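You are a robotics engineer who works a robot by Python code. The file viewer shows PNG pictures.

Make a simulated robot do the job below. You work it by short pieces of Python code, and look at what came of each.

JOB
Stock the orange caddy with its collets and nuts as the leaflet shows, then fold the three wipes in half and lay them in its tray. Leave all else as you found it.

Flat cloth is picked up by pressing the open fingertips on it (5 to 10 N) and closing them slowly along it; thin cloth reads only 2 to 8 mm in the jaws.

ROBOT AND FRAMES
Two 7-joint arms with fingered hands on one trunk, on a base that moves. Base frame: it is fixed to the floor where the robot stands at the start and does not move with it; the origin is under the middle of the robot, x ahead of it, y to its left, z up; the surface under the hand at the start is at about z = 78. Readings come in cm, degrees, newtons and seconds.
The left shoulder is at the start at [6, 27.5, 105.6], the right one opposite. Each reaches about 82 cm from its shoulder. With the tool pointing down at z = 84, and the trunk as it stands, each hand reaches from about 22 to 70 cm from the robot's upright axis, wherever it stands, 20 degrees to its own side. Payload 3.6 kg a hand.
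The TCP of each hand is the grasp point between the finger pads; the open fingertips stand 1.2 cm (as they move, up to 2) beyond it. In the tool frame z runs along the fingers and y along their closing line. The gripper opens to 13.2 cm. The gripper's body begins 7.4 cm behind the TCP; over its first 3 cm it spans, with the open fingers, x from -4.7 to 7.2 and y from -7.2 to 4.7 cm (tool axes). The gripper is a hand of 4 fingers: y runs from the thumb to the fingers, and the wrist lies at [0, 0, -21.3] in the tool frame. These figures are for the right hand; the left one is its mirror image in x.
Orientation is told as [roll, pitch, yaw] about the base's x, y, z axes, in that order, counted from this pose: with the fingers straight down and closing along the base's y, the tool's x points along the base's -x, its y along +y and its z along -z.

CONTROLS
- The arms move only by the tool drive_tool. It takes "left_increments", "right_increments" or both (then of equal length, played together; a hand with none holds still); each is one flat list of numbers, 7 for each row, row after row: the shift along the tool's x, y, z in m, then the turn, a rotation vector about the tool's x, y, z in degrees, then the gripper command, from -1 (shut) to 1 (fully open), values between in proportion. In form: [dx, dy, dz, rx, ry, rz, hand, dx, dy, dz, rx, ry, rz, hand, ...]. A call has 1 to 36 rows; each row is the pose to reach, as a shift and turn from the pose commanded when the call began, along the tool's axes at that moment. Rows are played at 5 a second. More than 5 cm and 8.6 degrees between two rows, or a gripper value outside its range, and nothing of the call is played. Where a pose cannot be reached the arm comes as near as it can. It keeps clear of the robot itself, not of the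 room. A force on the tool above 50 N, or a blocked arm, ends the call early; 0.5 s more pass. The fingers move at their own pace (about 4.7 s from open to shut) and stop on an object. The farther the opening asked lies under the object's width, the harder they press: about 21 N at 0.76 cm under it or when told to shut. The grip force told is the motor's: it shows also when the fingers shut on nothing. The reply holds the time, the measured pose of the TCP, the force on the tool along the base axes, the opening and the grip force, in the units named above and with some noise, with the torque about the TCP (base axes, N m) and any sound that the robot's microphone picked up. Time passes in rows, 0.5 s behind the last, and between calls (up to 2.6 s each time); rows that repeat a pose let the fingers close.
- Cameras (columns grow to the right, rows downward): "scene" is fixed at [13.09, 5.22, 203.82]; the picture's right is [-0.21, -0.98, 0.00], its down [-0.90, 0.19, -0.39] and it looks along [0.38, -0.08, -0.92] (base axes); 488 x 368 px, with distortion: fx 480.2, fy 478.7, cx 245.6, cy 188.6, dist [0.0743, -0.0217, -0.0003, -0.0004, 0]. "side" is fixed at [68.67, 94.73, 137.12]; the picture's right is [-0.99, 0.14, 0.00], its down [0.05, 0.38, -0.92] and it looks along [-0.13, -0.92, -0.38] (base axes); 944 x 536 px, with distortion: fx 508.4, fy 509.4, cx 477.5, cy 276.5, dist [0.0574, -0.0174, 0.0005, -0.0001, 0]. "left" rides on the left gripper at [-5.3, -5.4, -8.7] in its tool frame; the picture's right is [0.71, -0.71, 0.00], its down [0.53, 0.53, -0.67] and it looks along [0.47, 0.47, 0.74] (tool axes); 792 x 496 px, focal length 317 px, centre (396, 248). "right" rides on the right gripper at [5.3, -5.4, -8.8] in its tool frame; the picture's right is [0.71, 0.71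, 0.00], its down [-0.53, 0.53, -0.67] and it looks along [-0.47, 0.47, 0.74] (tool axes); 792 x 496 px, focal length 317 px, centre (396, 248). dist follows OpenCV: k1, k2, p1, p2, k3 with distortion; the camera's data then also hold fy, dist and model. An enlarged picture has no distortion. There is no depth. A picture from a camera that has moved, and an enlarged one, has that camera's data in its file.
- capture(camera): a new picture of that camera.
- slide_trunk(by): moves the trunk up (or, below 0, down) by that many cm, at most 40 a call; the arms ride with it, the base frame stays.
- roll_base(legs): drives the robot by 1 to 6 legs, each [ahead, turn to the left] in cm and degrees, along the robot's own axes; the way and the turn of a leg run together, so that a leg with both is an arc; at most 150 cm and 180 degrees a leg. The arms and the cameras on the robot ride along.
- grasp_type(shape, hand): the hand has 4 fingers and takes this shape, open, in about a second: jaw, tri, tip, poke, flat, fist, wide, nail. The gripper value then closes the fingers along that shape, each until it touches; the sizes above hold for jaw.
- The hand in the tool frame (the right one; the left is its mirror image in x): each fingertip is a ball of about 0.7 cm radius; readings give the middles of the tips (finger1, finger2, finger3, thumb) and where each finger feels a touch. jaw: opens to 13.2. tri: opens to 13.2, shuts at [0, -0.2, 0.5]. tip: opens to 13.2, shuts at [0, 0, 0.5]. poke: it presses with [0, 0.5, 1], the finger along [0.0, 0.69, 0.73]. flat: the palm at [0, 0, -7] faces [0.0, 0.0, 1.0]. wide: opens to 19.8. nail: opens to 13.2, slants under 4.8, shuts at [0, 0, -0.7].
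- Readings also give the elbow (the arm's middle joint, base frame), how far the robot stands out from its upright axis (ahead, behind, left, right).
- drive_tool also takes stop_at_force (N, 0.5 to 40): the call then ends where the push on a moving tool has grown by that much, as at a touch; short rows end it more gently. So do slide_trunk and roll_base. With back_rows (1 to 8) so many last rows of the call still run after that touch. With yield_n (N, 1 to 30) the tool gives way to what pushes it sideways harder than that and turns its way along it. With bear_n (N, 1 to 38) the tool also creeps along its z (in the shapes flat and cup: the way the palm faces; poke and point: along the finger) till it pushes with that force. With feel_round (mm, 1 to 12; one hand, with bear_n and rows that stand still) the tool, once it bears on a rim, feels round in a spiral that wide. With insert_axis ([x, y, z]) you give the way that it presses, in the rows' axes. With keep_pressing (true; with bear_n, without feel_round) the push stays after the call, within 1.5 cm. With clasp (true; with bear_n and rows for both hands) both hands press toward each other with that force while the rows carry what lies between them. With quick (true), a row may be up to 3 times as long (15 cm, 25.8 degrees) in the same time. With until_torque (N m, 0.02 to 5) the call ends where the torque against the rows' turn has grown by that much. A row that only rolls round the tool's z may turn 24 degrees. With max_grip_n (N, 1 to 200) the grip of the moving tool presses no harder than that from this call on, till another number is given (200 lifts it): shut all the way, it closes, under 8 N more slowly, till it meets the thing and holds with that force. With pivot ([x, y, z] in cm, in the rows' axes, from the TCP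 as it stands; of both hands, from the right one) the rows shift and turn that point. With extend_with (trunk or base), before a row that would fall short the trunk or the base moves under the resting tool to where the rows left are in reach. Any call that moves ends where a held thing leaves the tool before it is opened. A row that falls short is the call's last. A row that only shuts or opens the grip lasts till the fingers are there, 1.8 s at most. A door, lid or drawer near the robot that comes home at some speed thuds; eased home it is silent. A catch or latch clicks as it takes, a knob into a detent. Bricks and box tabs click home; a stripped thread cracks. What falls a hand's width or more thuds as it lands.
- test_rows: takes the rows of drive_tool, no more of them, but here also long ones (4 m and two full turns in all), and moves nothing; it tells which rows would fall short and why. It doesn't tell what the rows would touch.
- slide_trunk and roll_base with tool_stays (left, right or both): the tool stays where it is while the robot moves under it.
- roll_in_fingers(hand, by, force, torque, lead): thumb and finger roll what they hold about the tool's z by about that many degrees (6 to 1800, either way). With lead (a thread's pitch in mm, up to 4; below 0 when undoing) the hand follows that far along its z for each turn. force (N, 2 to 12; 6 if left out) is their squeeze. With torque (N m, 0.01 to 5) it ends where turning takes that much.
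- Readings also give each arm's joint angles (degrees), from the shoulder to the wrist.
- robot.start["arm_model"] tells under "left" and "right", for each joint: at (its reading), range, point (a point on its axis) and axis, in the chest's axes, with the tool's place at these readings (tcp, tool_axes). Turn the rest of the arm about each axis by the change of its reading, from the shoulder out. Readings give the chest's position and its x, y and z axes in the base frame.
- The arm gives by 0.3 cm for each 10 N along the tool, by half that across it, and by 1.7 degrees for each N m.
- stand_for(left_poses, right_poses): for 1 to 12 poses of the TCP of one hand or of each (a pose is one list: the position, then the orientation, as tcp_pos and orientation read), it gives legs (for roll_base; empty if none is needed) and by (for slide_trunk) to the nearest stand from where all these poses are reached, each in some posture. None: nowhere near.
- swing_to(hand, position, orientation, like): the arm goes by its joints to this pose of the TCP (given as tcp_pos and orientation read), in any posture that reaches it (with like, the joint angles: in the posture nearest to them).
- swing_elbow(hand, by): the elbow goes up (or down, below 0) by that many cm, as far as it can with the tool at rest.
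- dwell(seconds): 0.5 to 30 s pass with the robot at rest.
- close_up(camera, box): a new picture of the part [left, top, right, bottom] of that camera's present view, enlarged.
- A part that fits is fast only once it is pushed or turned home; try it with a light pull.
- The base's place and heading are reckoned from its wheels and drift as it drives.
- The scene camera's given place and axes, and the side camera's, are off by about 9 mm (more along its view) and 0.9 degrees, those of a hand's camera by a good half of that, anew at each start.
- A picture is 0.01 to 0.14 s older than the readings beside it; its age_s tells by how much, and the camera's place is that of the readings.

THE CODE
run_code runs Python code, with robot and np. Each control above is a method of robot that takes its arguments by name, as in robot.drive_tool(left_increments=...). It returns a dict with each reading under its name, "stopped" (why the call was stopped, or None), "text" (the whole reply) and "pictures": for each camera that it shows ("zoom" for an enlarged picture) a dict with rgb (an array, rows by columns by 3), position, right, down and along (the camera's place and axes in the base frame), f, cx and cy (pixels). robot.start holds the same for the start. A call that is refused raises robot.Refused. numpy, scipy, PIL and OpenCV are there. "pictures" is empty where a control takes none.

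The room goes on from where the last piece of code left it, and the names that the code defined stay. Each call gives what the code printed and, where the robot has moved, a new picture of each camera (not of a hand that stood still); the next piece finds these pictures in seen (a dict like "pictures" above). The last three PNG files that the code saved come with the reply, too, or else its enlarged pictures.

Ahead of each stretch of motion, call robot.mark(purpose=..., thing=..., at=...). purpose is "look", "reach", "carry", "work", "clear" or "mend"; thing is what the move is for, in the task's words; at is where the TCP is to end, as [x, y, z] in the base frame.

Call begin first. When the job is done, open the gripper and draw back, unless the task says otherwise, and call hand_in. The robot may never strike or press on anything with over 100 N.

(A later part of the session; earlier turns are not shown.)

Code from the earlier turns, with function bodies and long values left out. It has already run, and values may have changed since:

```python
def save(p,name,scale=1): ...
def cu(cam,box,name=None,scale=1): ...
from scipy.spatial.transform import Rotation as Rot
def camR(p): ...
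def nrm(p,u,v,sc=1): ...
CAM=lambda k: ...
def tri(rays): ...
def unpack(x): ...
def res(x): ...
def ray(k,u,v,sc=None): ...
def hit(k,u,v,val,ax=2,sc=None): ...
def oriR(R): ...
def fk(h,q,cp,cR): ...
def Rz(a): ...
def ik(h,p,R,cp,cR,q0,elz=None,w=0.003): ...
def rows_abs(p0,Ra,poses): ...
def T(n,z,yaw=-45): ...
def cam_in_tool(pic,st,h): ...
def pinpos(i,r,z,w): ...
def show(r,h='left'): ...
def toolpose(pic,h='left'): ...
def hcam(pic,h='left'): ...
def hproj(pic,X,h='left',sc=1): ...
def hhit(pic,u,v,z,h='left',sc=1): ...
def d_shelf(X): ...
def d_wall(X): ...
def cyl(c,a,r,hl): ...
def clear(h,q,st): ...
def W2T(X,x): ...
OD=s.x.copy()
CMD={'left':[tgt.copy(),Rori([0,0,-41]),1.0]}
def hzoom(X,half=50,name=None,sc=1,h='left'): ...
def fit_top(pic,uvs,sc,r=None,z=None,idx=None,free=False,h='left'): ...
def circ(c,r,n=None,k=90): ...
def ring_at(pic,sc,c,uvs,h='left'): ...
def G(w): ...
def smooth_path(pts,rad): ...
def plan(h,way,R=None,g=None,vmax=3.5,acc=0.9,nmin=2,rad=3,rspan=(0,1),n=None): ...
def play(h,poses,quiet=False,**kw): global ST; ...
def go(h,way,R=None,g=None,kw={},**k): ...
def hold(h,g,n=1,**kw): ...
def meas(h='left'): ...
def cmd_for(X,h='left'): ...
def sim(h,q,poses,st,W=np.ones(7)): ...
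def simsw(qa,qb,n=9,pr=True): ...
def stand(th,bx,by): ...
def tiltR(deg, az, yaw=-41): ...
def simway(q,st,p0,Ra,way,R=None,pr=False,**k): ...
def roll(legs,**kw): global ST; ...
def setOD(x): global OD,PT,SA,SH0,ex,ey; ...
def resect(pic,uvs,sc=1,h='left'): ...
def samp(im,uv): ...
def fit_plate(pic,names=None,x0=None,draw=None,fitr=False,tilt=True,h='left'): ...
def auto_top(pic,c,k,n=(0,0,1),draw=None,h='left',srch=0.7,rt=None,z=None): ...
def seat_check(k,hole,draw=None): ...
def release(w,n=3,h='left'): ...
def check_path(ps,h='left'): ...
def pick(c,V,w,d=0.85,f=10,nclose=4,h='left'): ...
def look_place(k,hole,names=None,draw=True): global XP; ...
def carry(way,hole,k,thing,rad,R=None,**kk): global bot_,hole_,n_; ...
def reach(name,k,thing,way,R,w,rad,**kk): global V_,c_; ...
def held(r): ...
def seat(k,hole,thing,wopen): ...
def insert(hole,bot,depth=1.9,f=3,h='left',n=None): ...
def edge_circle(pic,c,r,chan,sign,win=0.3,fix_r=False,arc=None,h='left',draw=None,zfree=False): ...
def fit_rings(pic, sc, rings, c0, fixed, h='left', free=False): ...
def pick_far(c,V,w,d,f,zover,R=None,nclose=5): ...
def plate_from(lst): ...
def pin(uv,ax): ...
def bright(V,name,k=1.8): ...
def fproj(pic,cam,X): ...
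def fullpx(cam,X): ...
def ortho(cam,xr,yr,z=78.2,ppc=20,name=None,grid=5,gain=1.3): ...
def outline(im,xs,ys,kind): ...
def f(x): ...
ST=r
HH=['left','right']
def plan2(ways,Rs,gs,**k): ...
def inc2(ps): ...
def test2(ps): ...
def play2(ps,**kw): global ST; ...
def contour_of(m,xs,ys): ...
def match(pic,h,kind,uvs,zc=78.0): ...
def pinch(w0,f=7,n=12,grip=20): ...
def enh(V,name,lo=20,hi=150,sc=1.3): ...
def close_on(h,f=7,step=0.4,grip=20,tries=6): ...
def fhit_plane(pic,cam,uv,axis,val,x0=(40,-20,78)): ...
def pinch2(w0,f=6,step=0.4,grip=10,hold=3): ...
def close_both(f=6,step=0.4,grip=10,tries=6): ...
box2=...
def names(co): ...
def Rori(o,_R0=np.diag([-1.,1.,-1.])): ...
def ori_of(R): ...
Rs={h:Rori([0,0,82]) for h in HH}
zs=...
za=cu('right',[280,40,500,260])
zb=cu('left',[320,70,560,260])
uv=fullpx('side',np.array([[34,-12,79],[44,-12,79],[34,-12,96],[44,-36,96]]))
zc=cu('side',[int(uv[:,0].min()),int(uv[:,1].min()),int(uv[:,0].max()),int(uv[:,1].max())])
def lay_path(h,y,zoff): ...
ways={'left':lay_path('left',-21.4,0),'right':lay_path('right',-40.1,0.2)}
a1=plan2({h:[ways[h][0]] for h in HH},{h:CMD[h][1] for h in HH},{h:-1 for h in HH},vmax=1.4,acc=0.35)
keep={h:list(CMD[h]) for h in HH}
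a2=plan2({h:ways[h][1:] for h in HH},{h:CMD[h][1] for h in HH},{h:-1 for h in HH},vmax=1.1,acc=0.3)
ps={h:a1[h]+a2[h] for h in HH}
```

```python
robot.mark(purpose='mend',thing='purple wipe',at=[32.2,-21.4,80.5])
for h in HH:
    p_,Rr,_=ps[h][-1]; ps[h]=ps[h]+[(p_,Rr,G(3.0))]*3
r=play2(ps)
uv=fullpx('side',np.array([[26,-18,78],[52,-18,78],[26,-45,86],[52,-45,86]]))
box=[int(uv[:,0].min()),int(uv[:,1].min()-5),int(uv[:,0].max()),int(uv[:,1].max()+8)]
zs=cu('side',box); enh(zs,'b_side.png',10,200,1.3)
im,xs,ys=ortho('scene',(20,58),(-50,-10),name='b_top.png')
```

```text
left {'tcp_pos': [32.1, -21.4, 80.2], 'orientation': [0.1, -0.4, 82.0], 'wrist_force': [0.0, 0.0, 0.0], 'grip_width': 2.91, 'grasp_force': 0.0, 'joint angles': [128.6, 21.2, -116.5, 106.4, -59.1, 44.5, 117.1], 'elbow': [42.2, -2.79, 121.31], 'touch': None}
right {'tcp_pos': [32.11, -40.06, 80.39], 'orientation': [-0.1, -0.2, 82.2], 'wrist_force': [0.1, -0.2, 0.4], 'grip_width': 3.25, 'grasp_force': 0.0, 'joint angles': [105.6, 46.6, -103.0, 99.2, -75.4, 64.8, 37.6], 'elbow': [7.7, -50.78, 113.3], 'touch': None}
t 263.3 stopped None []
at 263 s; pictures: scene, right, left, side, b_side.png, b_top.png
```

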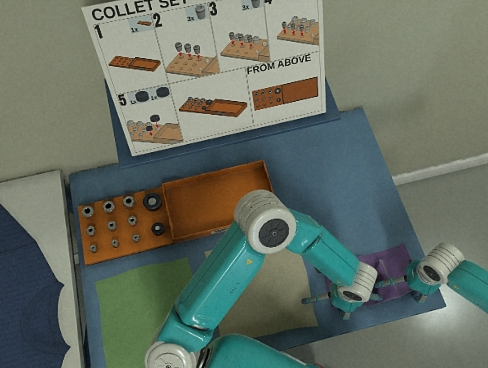

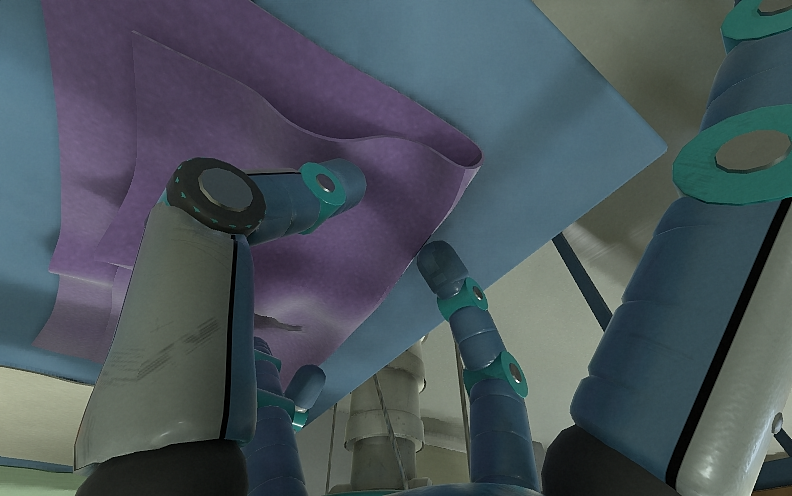

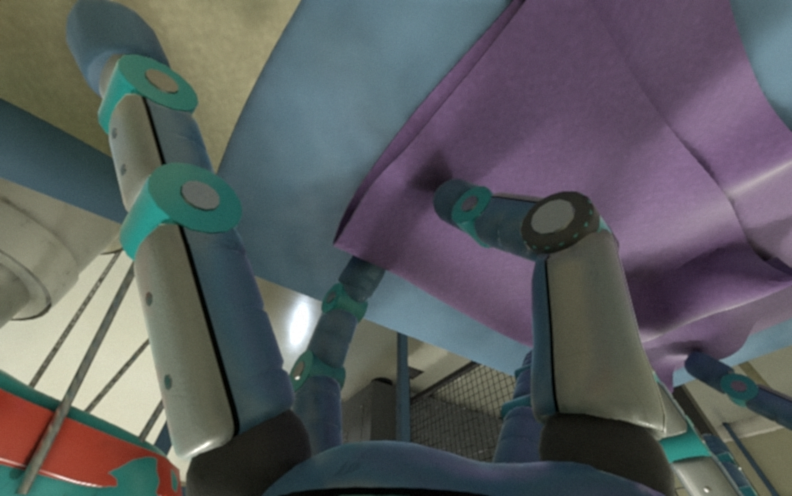

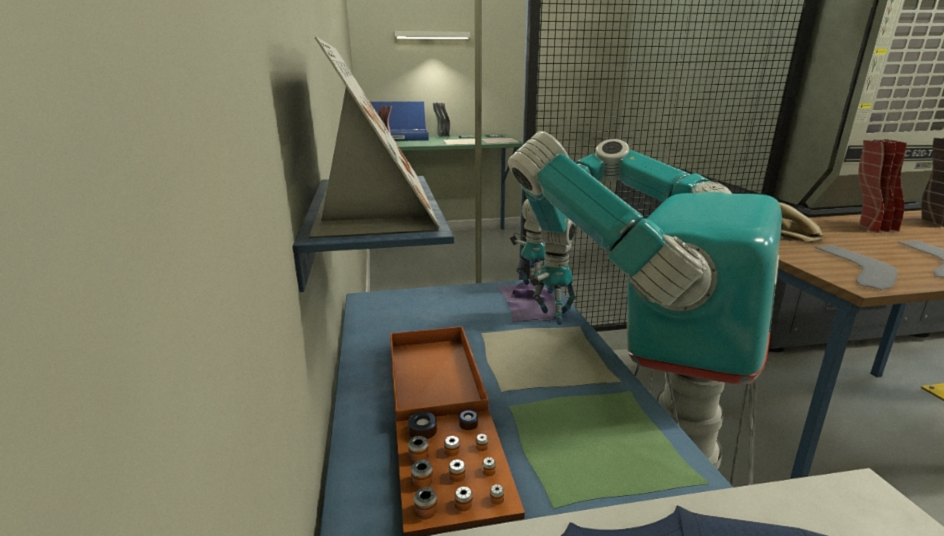

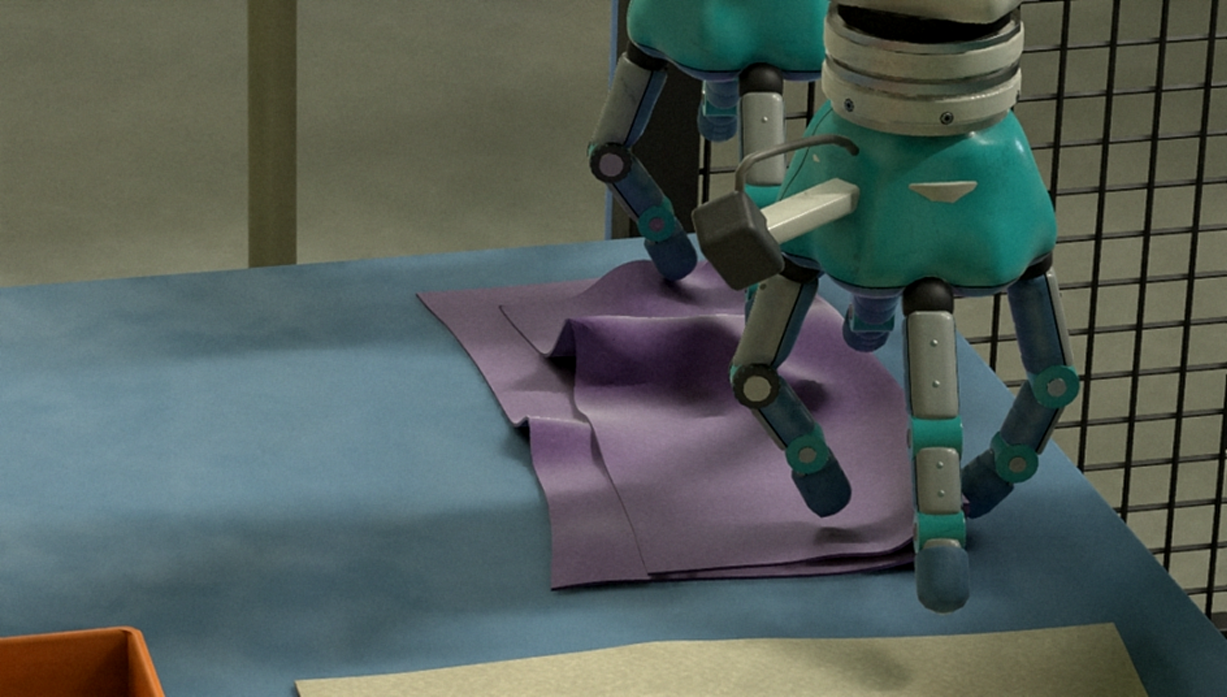

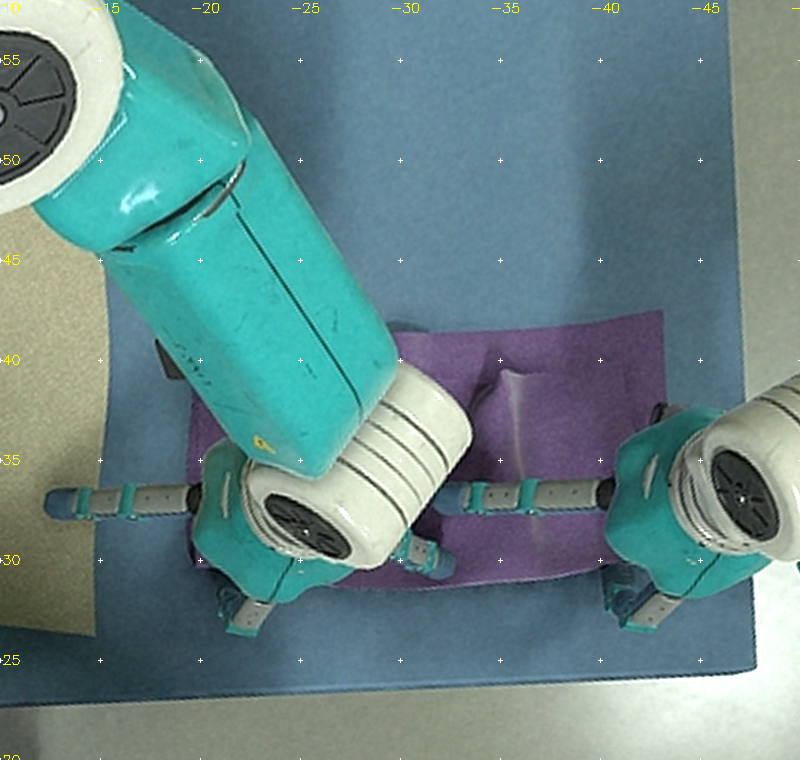

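```python
Rp=seen['right']; Lp=seen['left']
for uv_ in [(45,0),(57,100),(61,200),(250,0),(370,78),(133,32),(137,120)]: print('R',uv_,hhit(Rp,*uv_,78.15,'right').round(2))
for uv_ in [(525,0),(440,85),(732,0),(750,70),(790,130),(595,0),(650,100)]: print('L',uv_,hhit(Lp,*uv_,77.95,'left').round(2))
for nm,uv_ in [('farL',(553,589)),('topL',(648,574)),('farR',(417,293)),('topR',(500,306))]:
    X_=fhit_plane(zs,'side',np.array(uv_)/1.3,2,78.25); print(nm,X_.round(2),W2T(X_,OD).round(2))
print(OD)
```

```text
R (45, 0) [ 42.75 -39.34  78.15]
R (57, 100) [ 42.41 -36.55  78.15]
R (61, 200) [ 42.15 -32.18  78.15]
R (250, 0) [ 38.63 -42.51  78.15]
R (370, 78) [ 35.2  -42.89  78.15]
R (133, 32) [ 40.87 -39.93  78.15]
R (137, 120) [ 40.38 -37.36  78.15]
L (525, 0) [ 39.46 -19.61  77.95]
L (440, 85) [ 36.5  -19.21  77.95]
L (732, 0) [ 42.83 -24.05  77.95]
L (750, 70) [ 42.53 -26.44  77.95]
L (790, 130) [ 42.7  -29.7   77.95]
L (595, 0) [ 40.6  -21.11  77.95]
L (650, 100) [ 40.28 -24.91  77.95]
farL [ 42.58 -19.45  78.25] [[ 43.13 -18.45  78.07]]
topL [ 39.45 -20.01  78.25] [[ 40.01 -19.03  78.07]]
farR [ 42.52 -43.01  78.25] [[ 43.28 -42.    78.07]]
topR [ 39.8  -41.4   78.25] [[ 40.55 -40.42  78.07]]
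[ 0.37  0.61 -0.18  0.52]
at 263 s; pictures: none, as the robot has not moved
```

```python
def chain2(segs):
    # segs: list of (ways,Rs,gs,kw)
    keep_={h:list(CMD[h]) for h in HH}; out={h:[] for h in HH}
    for ways_,Rs_,gs_,kw_ in segs:
        a_=plan2(ways_,Rs_,gs_,**kw_)
        for h in HH: out[h]+=a_[h]; CMD[h]=list(a_[h][-1])
    for h in HH: CMD[h]=keep_[h]
    return out
yy={'left':-21.5,'right':-40.5}; zz={'left':79.42,'right':79.64}
Rk={h:CMD[h][1] for h in HH}; gk={h:G(3.7) for h in HH}
ps=chain2([({h:[CMD[h][0]+[0,0,2.9],np.array([44.3,yy[h],zz[h]+3.6]),np.array([44.2,yy[h],zz[h]])] for h in HH},Rk,gk,dict(vmax=1.8,acc=0.45,rad=1.5)),
           ({h:[np.array([41.35,yy[h],zz[h]])] for h in HH},Rk,gk,dict(vmax=0.6,acc=0.3))])
if test2(ps):
    robot.mark(purpose='reach',thing='purple wipe',at=[41.35,-21.5,79.3])
    r=play2(ps)
    zs=cu('side',box); enh(zs,'b_side.png',10,200,1.3)
```

```text
predicted: shelf 7.9 wall 37.2 q2max 34.0 q4min 96.0 end [ 121.   29. -120.   99.  -60.   48.  103.] [ 47.   0. 119.] rows 21
  predicted: shelf 23.1 wall 39.0 q2max 47.0 q4min 59.0 end [ 103.   31. -100.   70.  -70.   70.   25.] [ 14. -46. 110.] rows 21
['every row is in reach']
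left {'tcp_pos': [41.4, -21.52, 79.28], 'orientation': [0.1, 0.1, 82.1], 'wrist_force': [3.0, 0.0, 4.8], 'grip_width': 3.7, 'grasp_force': 0.1, 'joint angles': [121.1, 29.6, -119.1, 99.4, -60.8, 48.5, 103.4], 'elbow': [47.21, 0.5, 118.69], 'touch': [None, None, None, [-0.08, -2.64, 1.18]]}
right {'tcp_pos': [41.28, -40.44, 79.43], 'orientation': [-0.1, -0.2, 82.2], 'wrist_force': [1.9, -0.6, 2.8], 'grip_width': 3.76, 'grasp_force': 0.0, 'joint angles': [102.0, 31.0, -99.4, 71.1, -71.3, 70.5, 25.8], 'elbow': [14.11, -46.39, 109.58], 'touch': None}
t 268.0 stopped None []
at 268 s; pictures: scene, right, left, side, b_side.png
```

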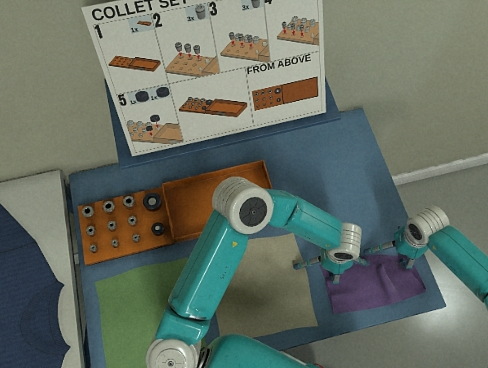

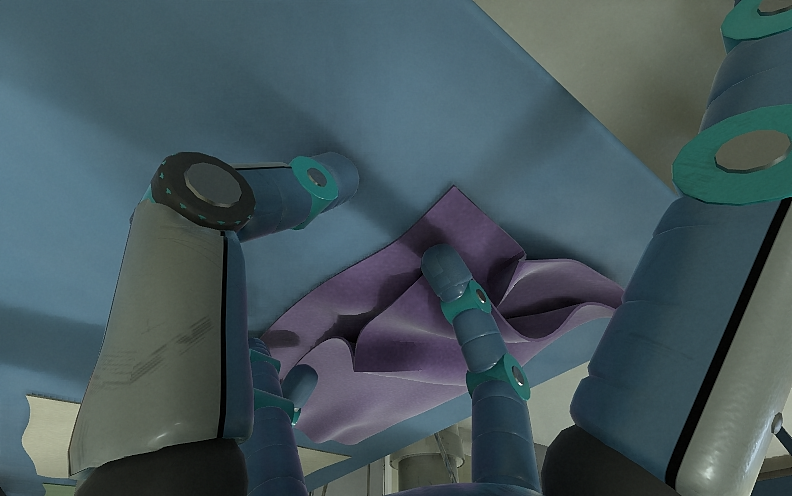

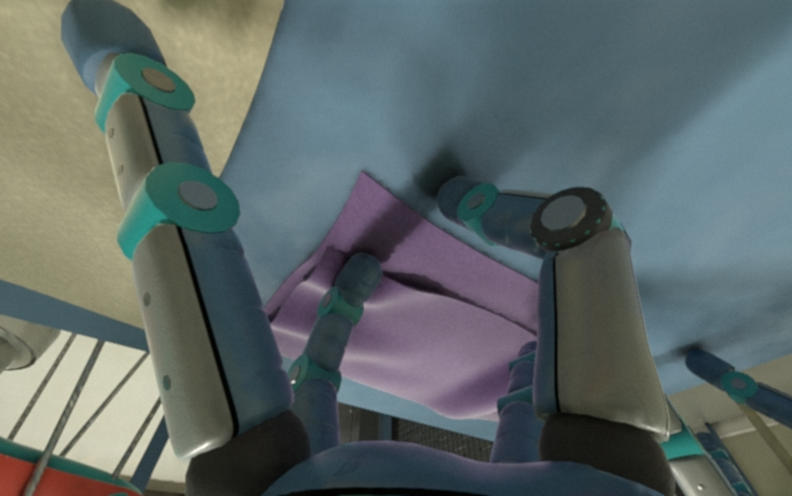

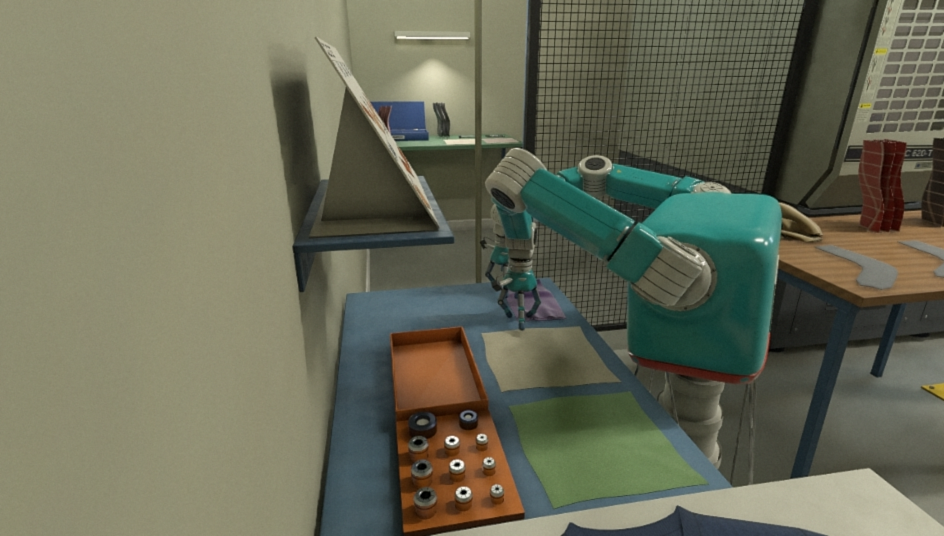

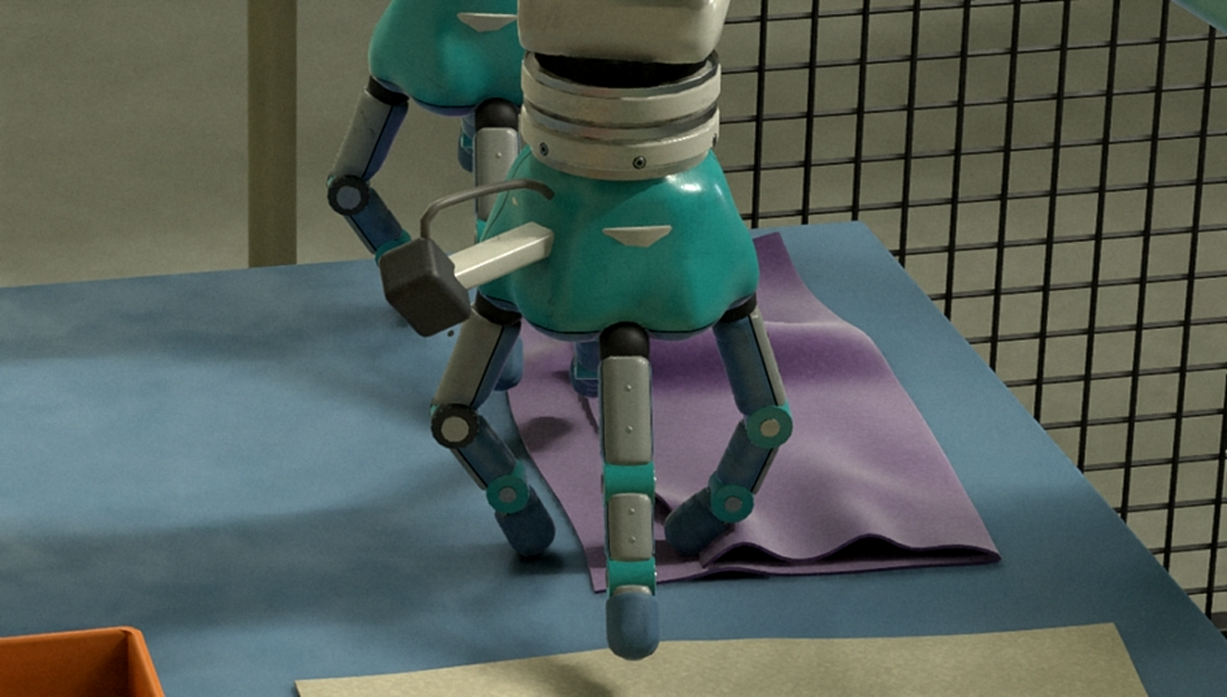

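```python
zl=cu('left',[290,150,500,330]); enh(zl,'b_left.png',5,170,1.3)
zr=cu('right',[320,160,560,380]); enh(zr,'b_right.png',5,150,1.3)
Rp=seen['right']; Lp=seen['left']
for uv_ in [(454,185),(400,240),(330,280),(525,255),(420,275),(355,335)]: print('R',uv_,hhit(Rp,*uv_,78.35,'right').round(2))
for uv_ in [(363,172),(420,215),(535,282),(330,245),(385,272),(440,292)]: print('L',uv_,hhit(Lp,*uv_,78.3,'left').round(2))
print(ST['left_fingertips'],ST['right_fingertips'],ST['left_torque'],ST['right_torque'])
```

```text
R (454, 185) [ 40.5  -42.57  78.35]
R (400, 240) [ 40.43 -39.63  78.35]
R (330, 280) [ 41.4  -36.05  78.35]
R (525, 255) [ 36.05 -42.01  78.35]
R (420, 275) [ 38.57 -38.62  78.35]
R (355, 335) [ 38.28 -33.14  78.35]
L (363, 172) [ 42.4  -18.78  78.3 ]
L (420, 215) [ 42.2  -21.43  78.3 ]
L (535, 282) [ 42.5  -27.89  78.3 ]
L (330, 245) [ 38.88 -19.5   78.3 ]
L (385, 272) [ 38.95 -22.18  78.3 ]
L (440, 292) [ 39.41 -24.98  78.3 ]
[[-9.16, -0.02, -0.59], [0.06, 2.27, 0.41], [9.26, 0.04, -0.65], [0.0, -2.42, 0.52]] [[9.63, -0.03, -0.95], [-0.04, 2.41, 0.41], [-9.24, 0.09, -0.64], [-0.01, -2.47, 0.49]] [0.04, 0.06, 0.0] [0.06, 0.05, -0.01]
at 268 s; pictures: b_left.png, b_right.png
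```

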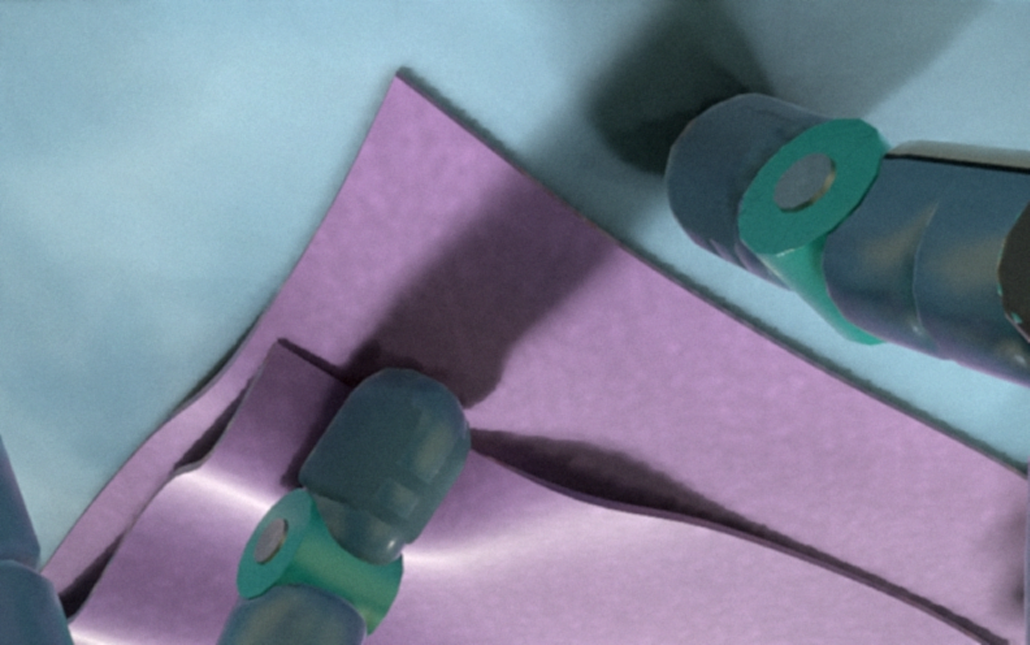

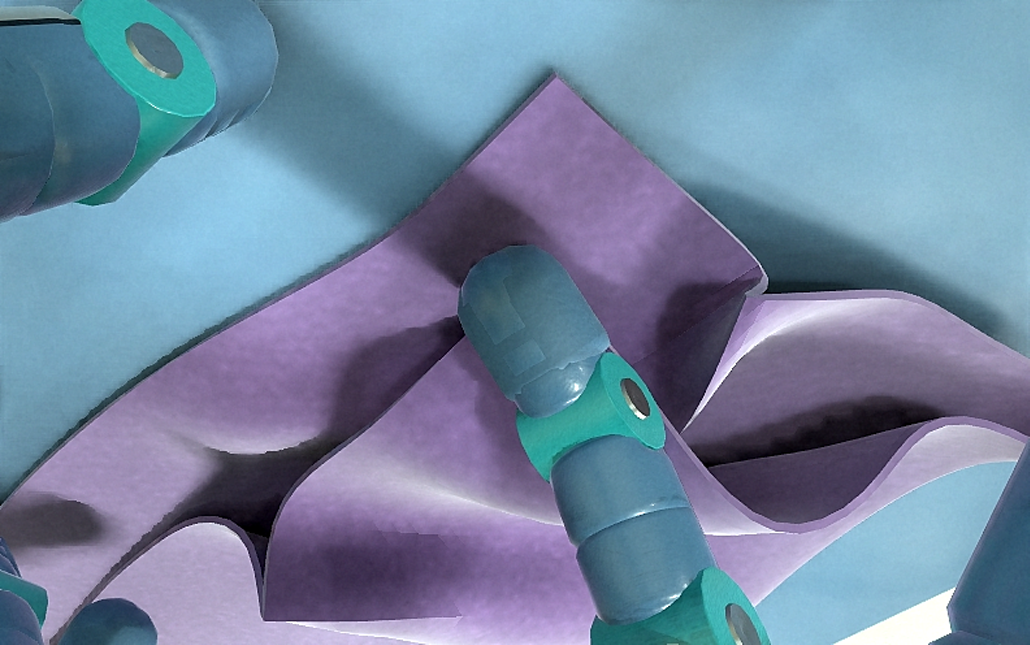

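```python
tg={'left':np.array([40.55,-21.5,79.78]),'right':np.array([39.0,-40.35,79.95])}
ps={}
for h in HH:
    p_=CMD[h][0].copy(); up_=np.array([p_[0],p_[1],tg[h][2]])
    ps[h]=[(up_,CMD[h][1],G(4.1))]*2+[(up_+(tg[h]-up_)*u_,CMD[h][1],G(4.1)) for u_ in (0.15,0.4,0.65,0.9,1.0)]
robot.mark(purpose='reach',thing='purple wipe',at=[40.55,-21.5,79.6])
r=play2(ps)
zl=cu('left',[290,150,500,330]); enh(zl,'b_left.png',5,170,1.3)
zr=cu('right',[320,140,560,360]); enh(zr,'b_right.png',5,150,1.3)
```

```text
left {'tcp_pos': [40.5, -21.47, 79.51], 'orientation': [0.3, 0.0, 82.1], 'wrist_force': [0.1, -0.3, -0.1], 'grip_width': 4.06, 'grasp_force': 0.1, 'joint angles': [121.8, 29.2, -118.8, 100.4, -60.6, 48.4, 104.6], 'elbow': [46.81, 0.29, 119.0], 'touch': None}
right {'tcp_pos': [38.89, -40.33, 79.63], 'orientation': [-0.1, -0.2, 82.2], 'wrist_force': [0.4, -0.3, 0.5], 'grip_width': 4.15, 'grasp_force': 0.0, 'joint angles': [103.7, 35.3, -101.6, 79.4, -71.2, 67.9, 29.2], 'elbow': [12.6, -47.6, 111.01], 'touch': None}
t 269.9 stopped None []
at 270 s; pictures: scene, right, left, side, b_left.png, b_right.png
```

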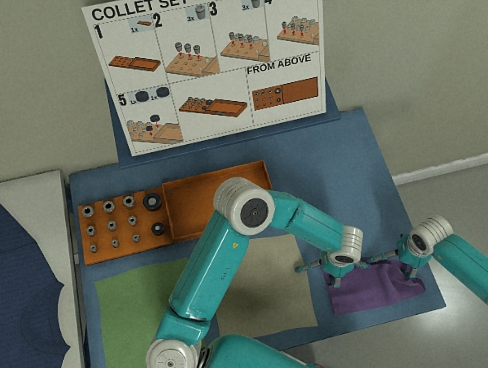

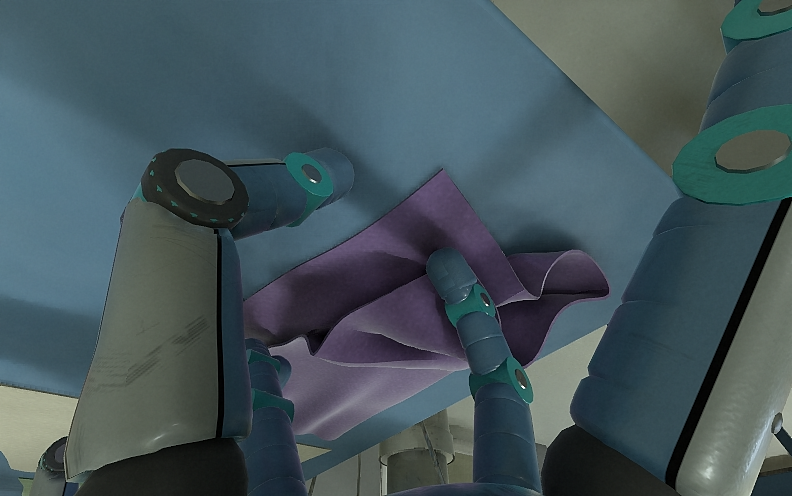

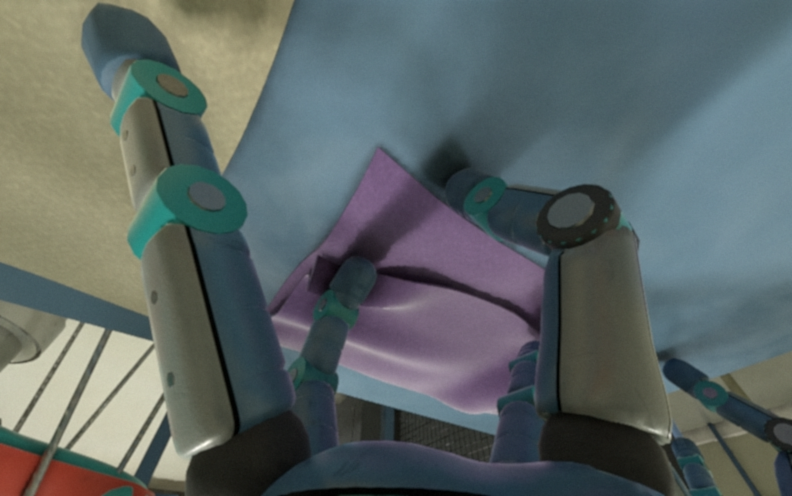

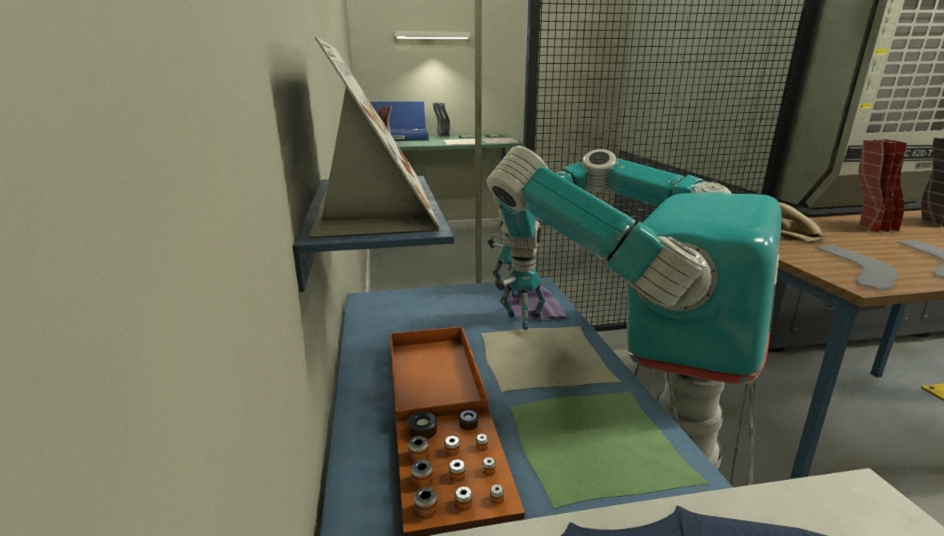

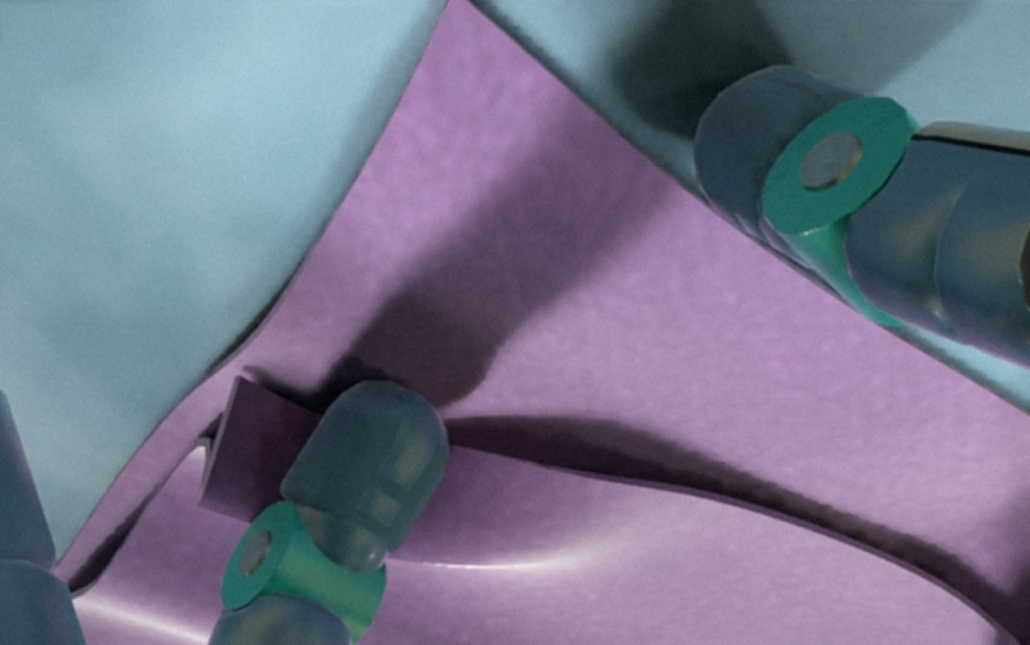

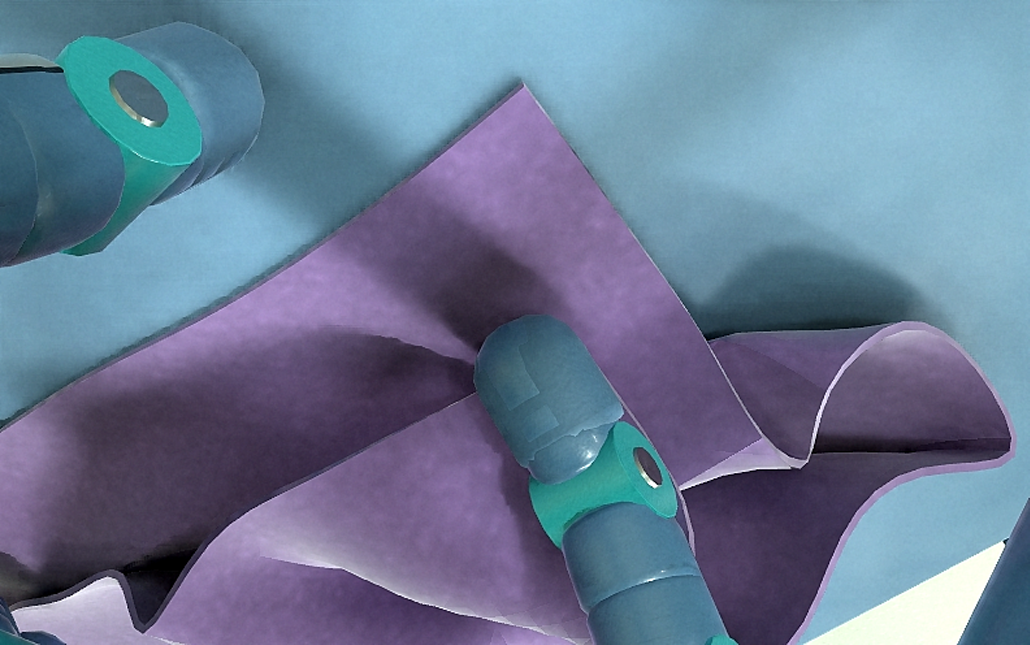

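```python
robot.mark(purpose='mend',thing='purple wipe',at=[42.2,-40.4,79.4])
h='right'; p_=CMD[h][0].copy(); Rr=CMD[h][1]
Rt_=tiltR(0,0,82)
rows_=[(np.array([p_[0],p_[1],79.55]),Rr,G(4.1))]*2+[(np.array([p_[0]+d_,p_[1]-0.03*d_,79.55]),Rr,G(4.1)) for d_ in (0.3,0.8,1.4,2.0,2.6,3.1,3.4)]
r=play(h,rows_)
zr=cu('right',[320,140,560,360]); enh(zr,'b_right.png',5,150,1.3)
```

```text
t 272.2 stopped None {'tcp_pos': [42.21, -40.43, 79.36], 'orientation': [0.1, -0.2, 82.2], 'wrist_force': [-1.8, -0.7, 3.6], 'torque': [0.03, 0.14, 0.01], 'grip_width': 3.98, 'grasp_force': 0.0, 'joint angles': [102.3, 28.8, -100.2, 67.1, -69.7, 70.8, 23.9], 'elbow': [14.99, -45.51, 109.31]}
  | ["right joints allow a turn about the tool's z of: [170.0, -190.0]"]
  cmd [ 42.4  -40.45  79.55] clear shelf/wall/elbow-low [26.0, 40.8, 102.8]
at 272 s; pictures: scene, right, side, b_right.png
```

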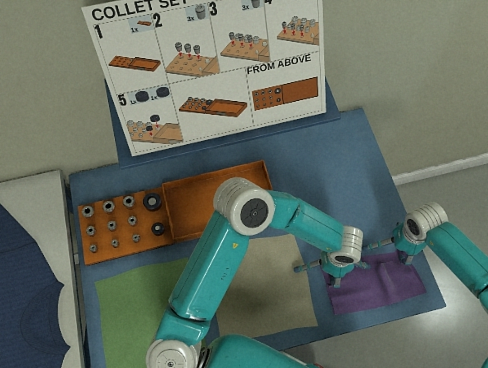

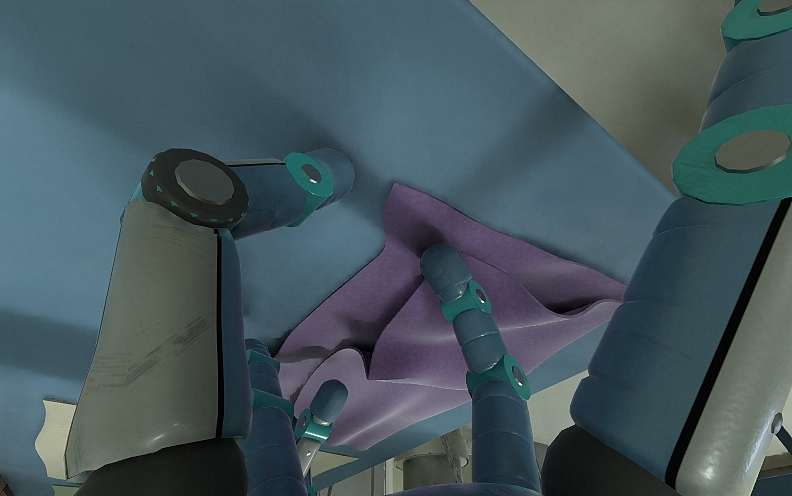

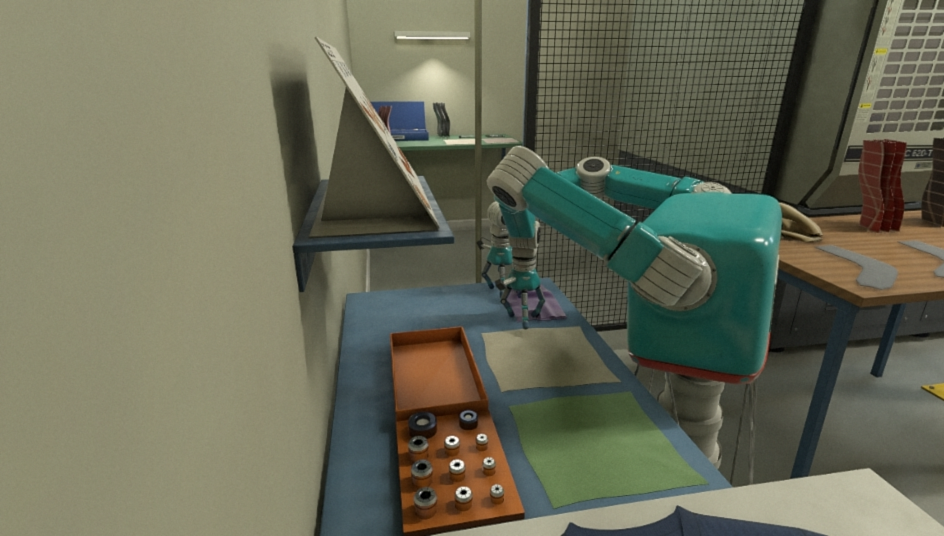

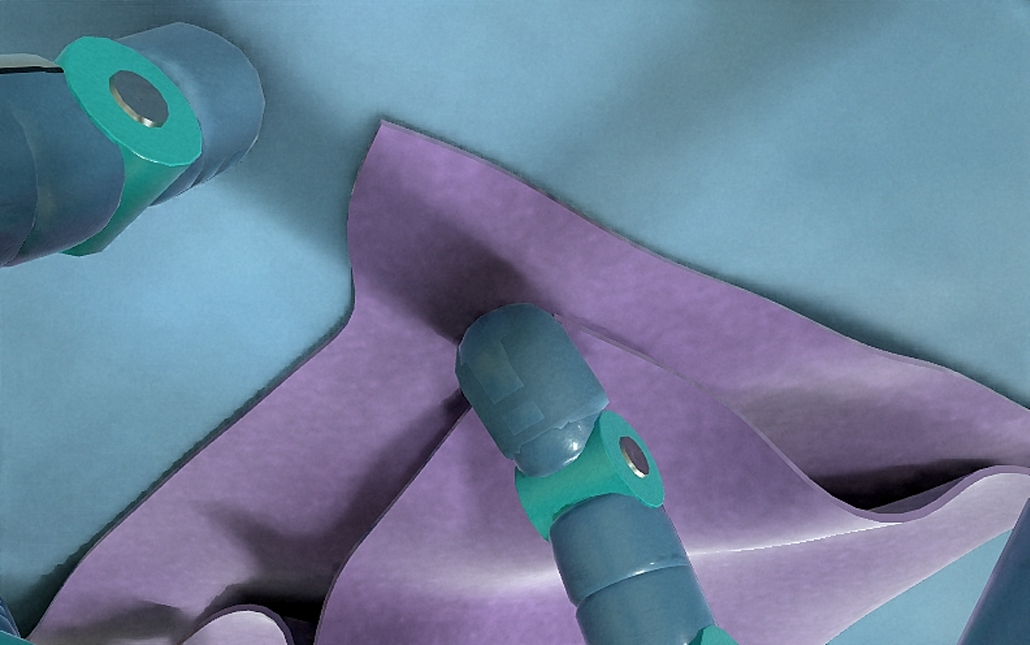

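```python
for nm,uv_,z_ in [('corner',(382,121),78.4),('far',(350,220),78.5),('far',(352,315),78.4),('far',(200,440),78.4),('side',(560,195),78.4),('side',(700,272),78.4),('side',(880,345),78.4),('top',(555,315),78.6),('top',(700,385),78.6),('top',(840,500),79.0),('topfar',(465,405),78.6)]:
    print(nm,hhit(zr,*uv_,z_,'right',1.3).round(2))
print(meas('right')+CMD['right'][1]@np.array(ST['right_fingertips'][1]),meas('right')+CMD['right'][1]@np.array(ST['right_fingertips'][3]))
Lp=robot.capture(camera='left')['pictures']['left']; enh(Lp,'b_left.png',5,200,1.3)
```

```text
corner [ 43.11 -41.57  78.4 ]
far [ 42.64 -40.35  78.5 ]
far [ 41.68 -39.07  78.4 ]
far [ 41.99 -35.69  78.4 ]
side [ 40.88 -42.06  78.4 ]
side [ 38.67 -42.29  78.4 ]
side [ 35.75 -42.92  78.4 ]
top [ 39.74 -40.78  78.6 ]
top [ 37.26 -41.06  78.6 ]
top [ 34.07 -40.91  79.  ]
topfar [ 39.54 -38.81  78.6 ]
[ 39.88 -40.13  78.81] [ 44.91 -40.75  78.87]
at 272 s; pictures: b_left.png
```

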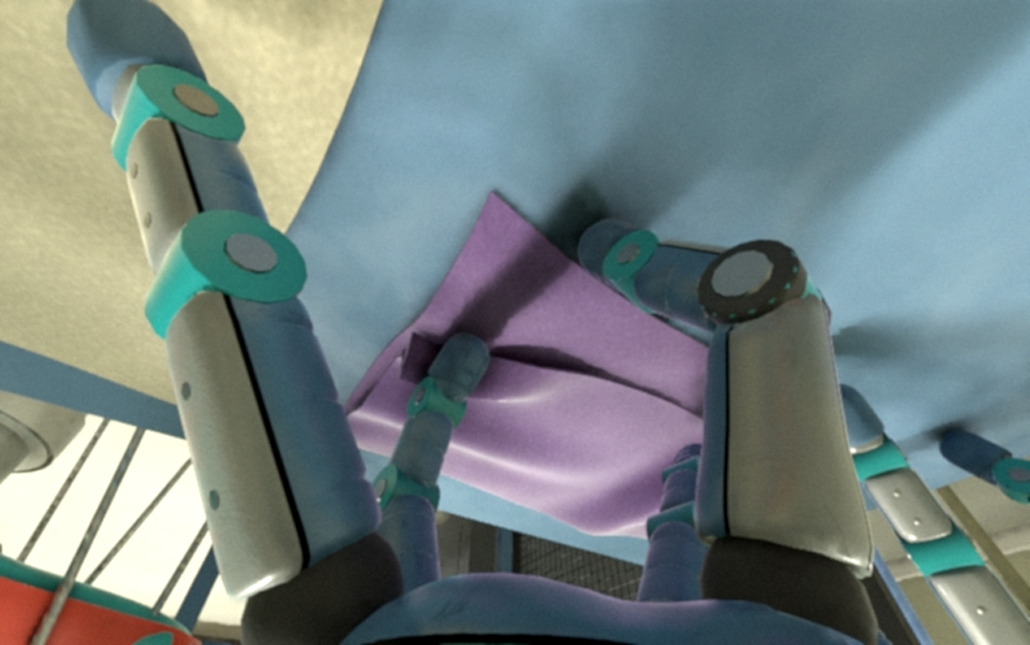

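```python
robot.mark(purpose='reach',thing='purple wipe',at=[41.3,-41.0,79.5])
h='right'; p_=CMD[h][0].copy()
rows_=plan(h,[p_+[0,0,1.3],np.array([41.25,-41.1,80.85]),np.array([41.25,-41.05,79.8])],Rori([0,0,90]),G(4.1),vmax=0.8,acc=0.4,rad=0.4,rspan=(0.25,0.8))
r=play(h,rows_)
zr=cu('right',[320,140,560,360]); enh(zr,'b_right0.png',5,150,1.3)
```

```text
t 274.1 stopped None {'tcp_pos': [41.1, -41.03, 79.53], 'orientation': [0.0, -0.4, 90.3], 'wrist_force': [0.0, 0.0, 1.3], 'torque': [0.07, 0.03, -0.02], 'grip_width': 4.21, 'grasp_force': 0.1, 'joint angles': [102.0, 31.6, -99.6, 70.8, -70.8, 70.6, 16.8], 'elbow': [14.02, -46.61, 109.6]}
  | ["right joints allow a turn about the tool's z of: [180.0, -190.0]"]
  cmd [ 41.25 -41.05  79.8 ] clear shelf/wall/elbow-low [27.1, 42.0, 103.2]
at 274 s; pictures: scene, right, side, b_right0.png
```

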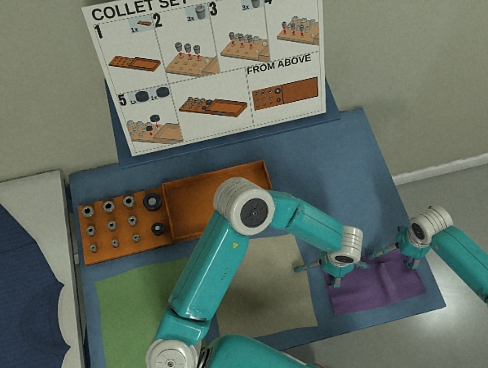

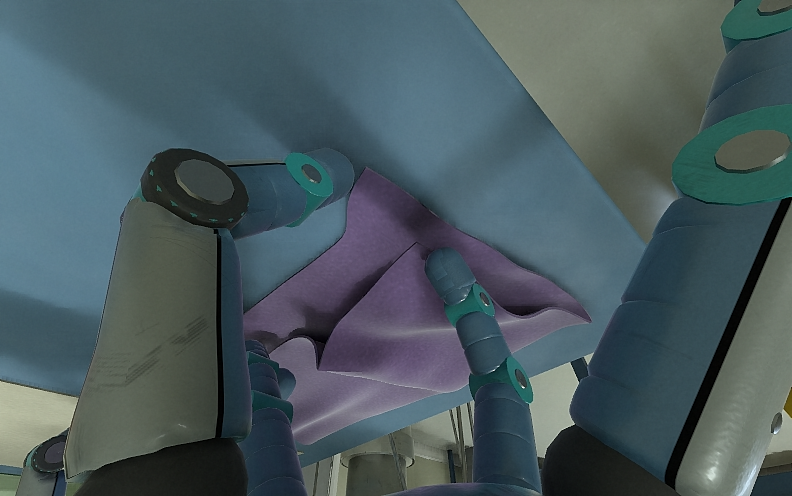

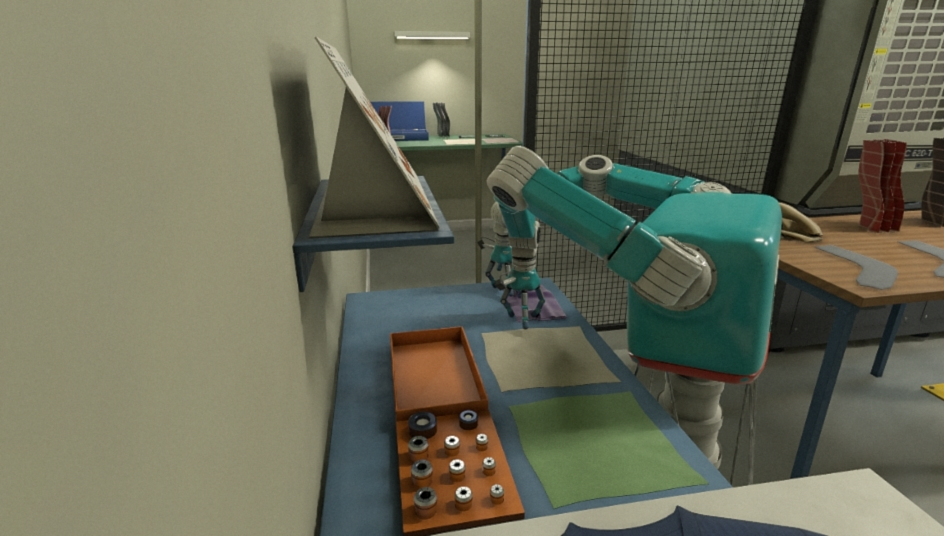

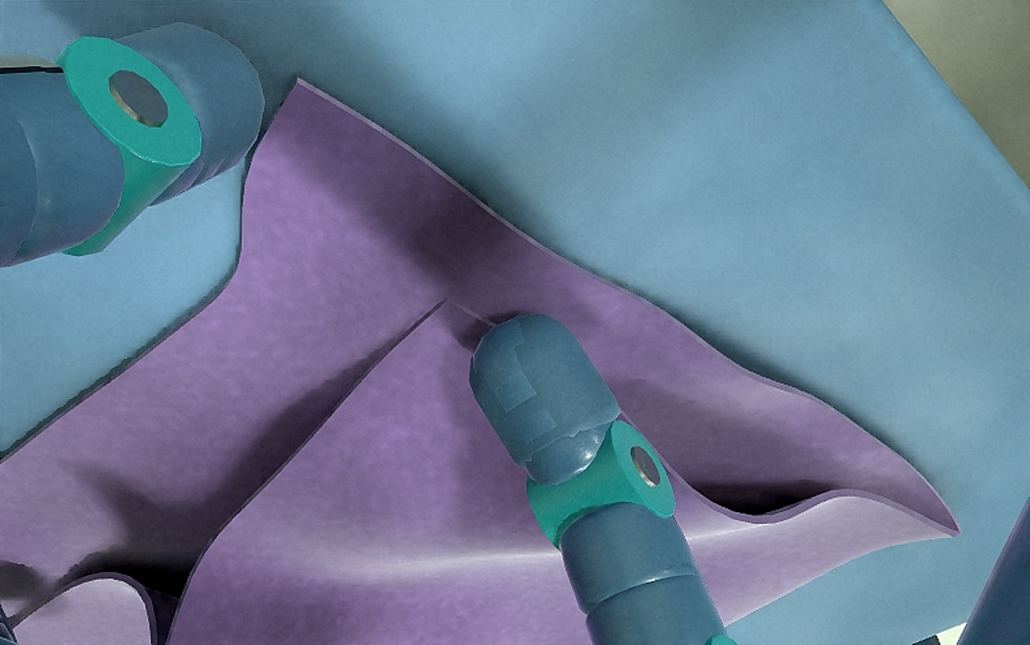

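```python
def edge_pinch(w0,f=5,step=0.35,grip=12,hold=3,tries=6,hs=None,back=1.0):
    hs=hs or HH
    P0={h:CMD[h][0].copy() for h in hs}; D={h:CMD[h][1][:,1].copy() for h in hs}; Rk_={h:CMD[h][1] for h in hs}
    ws=[w0]*hold+list(np.arange(w0-step,0,-step))+[0]*3
    for k in range(tries):
        ps_={h:[(np.r_[(P0[h]+back*D[h]*(w0-max(w,0.5))/2)[:2],CMD[h][0][2]],Rk_[h],G(w)) for w in ws] for h in hs}
        r_=play2(ps_,bear_n=f,max_grip_n=grip) if len(hs)==2 else play(hs[0],ps_[hs[0]],bear_n=f,max_grip_n=grip)
        for h in hs: print('   ',r_[h+'_fingertips'][1],r_[h+'_fingertips'][3])
        if not r_['stopped']: break
        import re
        m_=re.search(r'row (\d+)',r_['stopped'])
        if 'held thing' not in r_['stopped']: break
        ws=ws[int(m_.group(1)):]
        if len(ws)<3: ws=[0]*3
    return r_
robot.mark(purpose='work',thing='purple wipe',at=[38.7,-21.2,79.2])
r=edge_pinch(4.1)
zl=cu('left',[310,150,490,290]); enh(zl,'b_left.png',5,150,1.3)
zr=cu('right',[330,140,520,300]); enh(zr,'b_right.png',5,150,1.3)
```

```text
left {'tcp_pos': [38.78, -21.31, 79.1], 'orientation': [0.1, 0.2, 82.2], 'wrist_force': [3.3, 0.1, 5.2], 'grip_width': 1.15, 'grasp_force': 12.0, 'joint angles': [122.8, 27.5, -119.0, 102.4, -61.6, 46.5, 108.3], 'elbow': [46.09, -0.41, 119.31], 'touch': None}
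right {'tcp_pos': [39.49, -40.97, 79.32], 'orientation': [-0.3, -0.3, 90.2], 'wrist_force': [2.8, -0.4, 5.1], 'grip_width': 1.22, 'grasp_force': 12.1, 'joint angles': [102.2, 34.7, -100.2, 76.8, -72.1, 68.8, 19.6], 'elbow': [12.7, -47.7, 110.23], 'touch': None}
t 278.0 stopped None []
    [0.01, 0.59, 0.17] [0.03, -0.81, 0.23]
    [0.02, 0.51, 0.14] [-0.01, -0.75, 0.27]
at 278 s; pictures: scene, right, left, side, b_left.png, b_right.png
```

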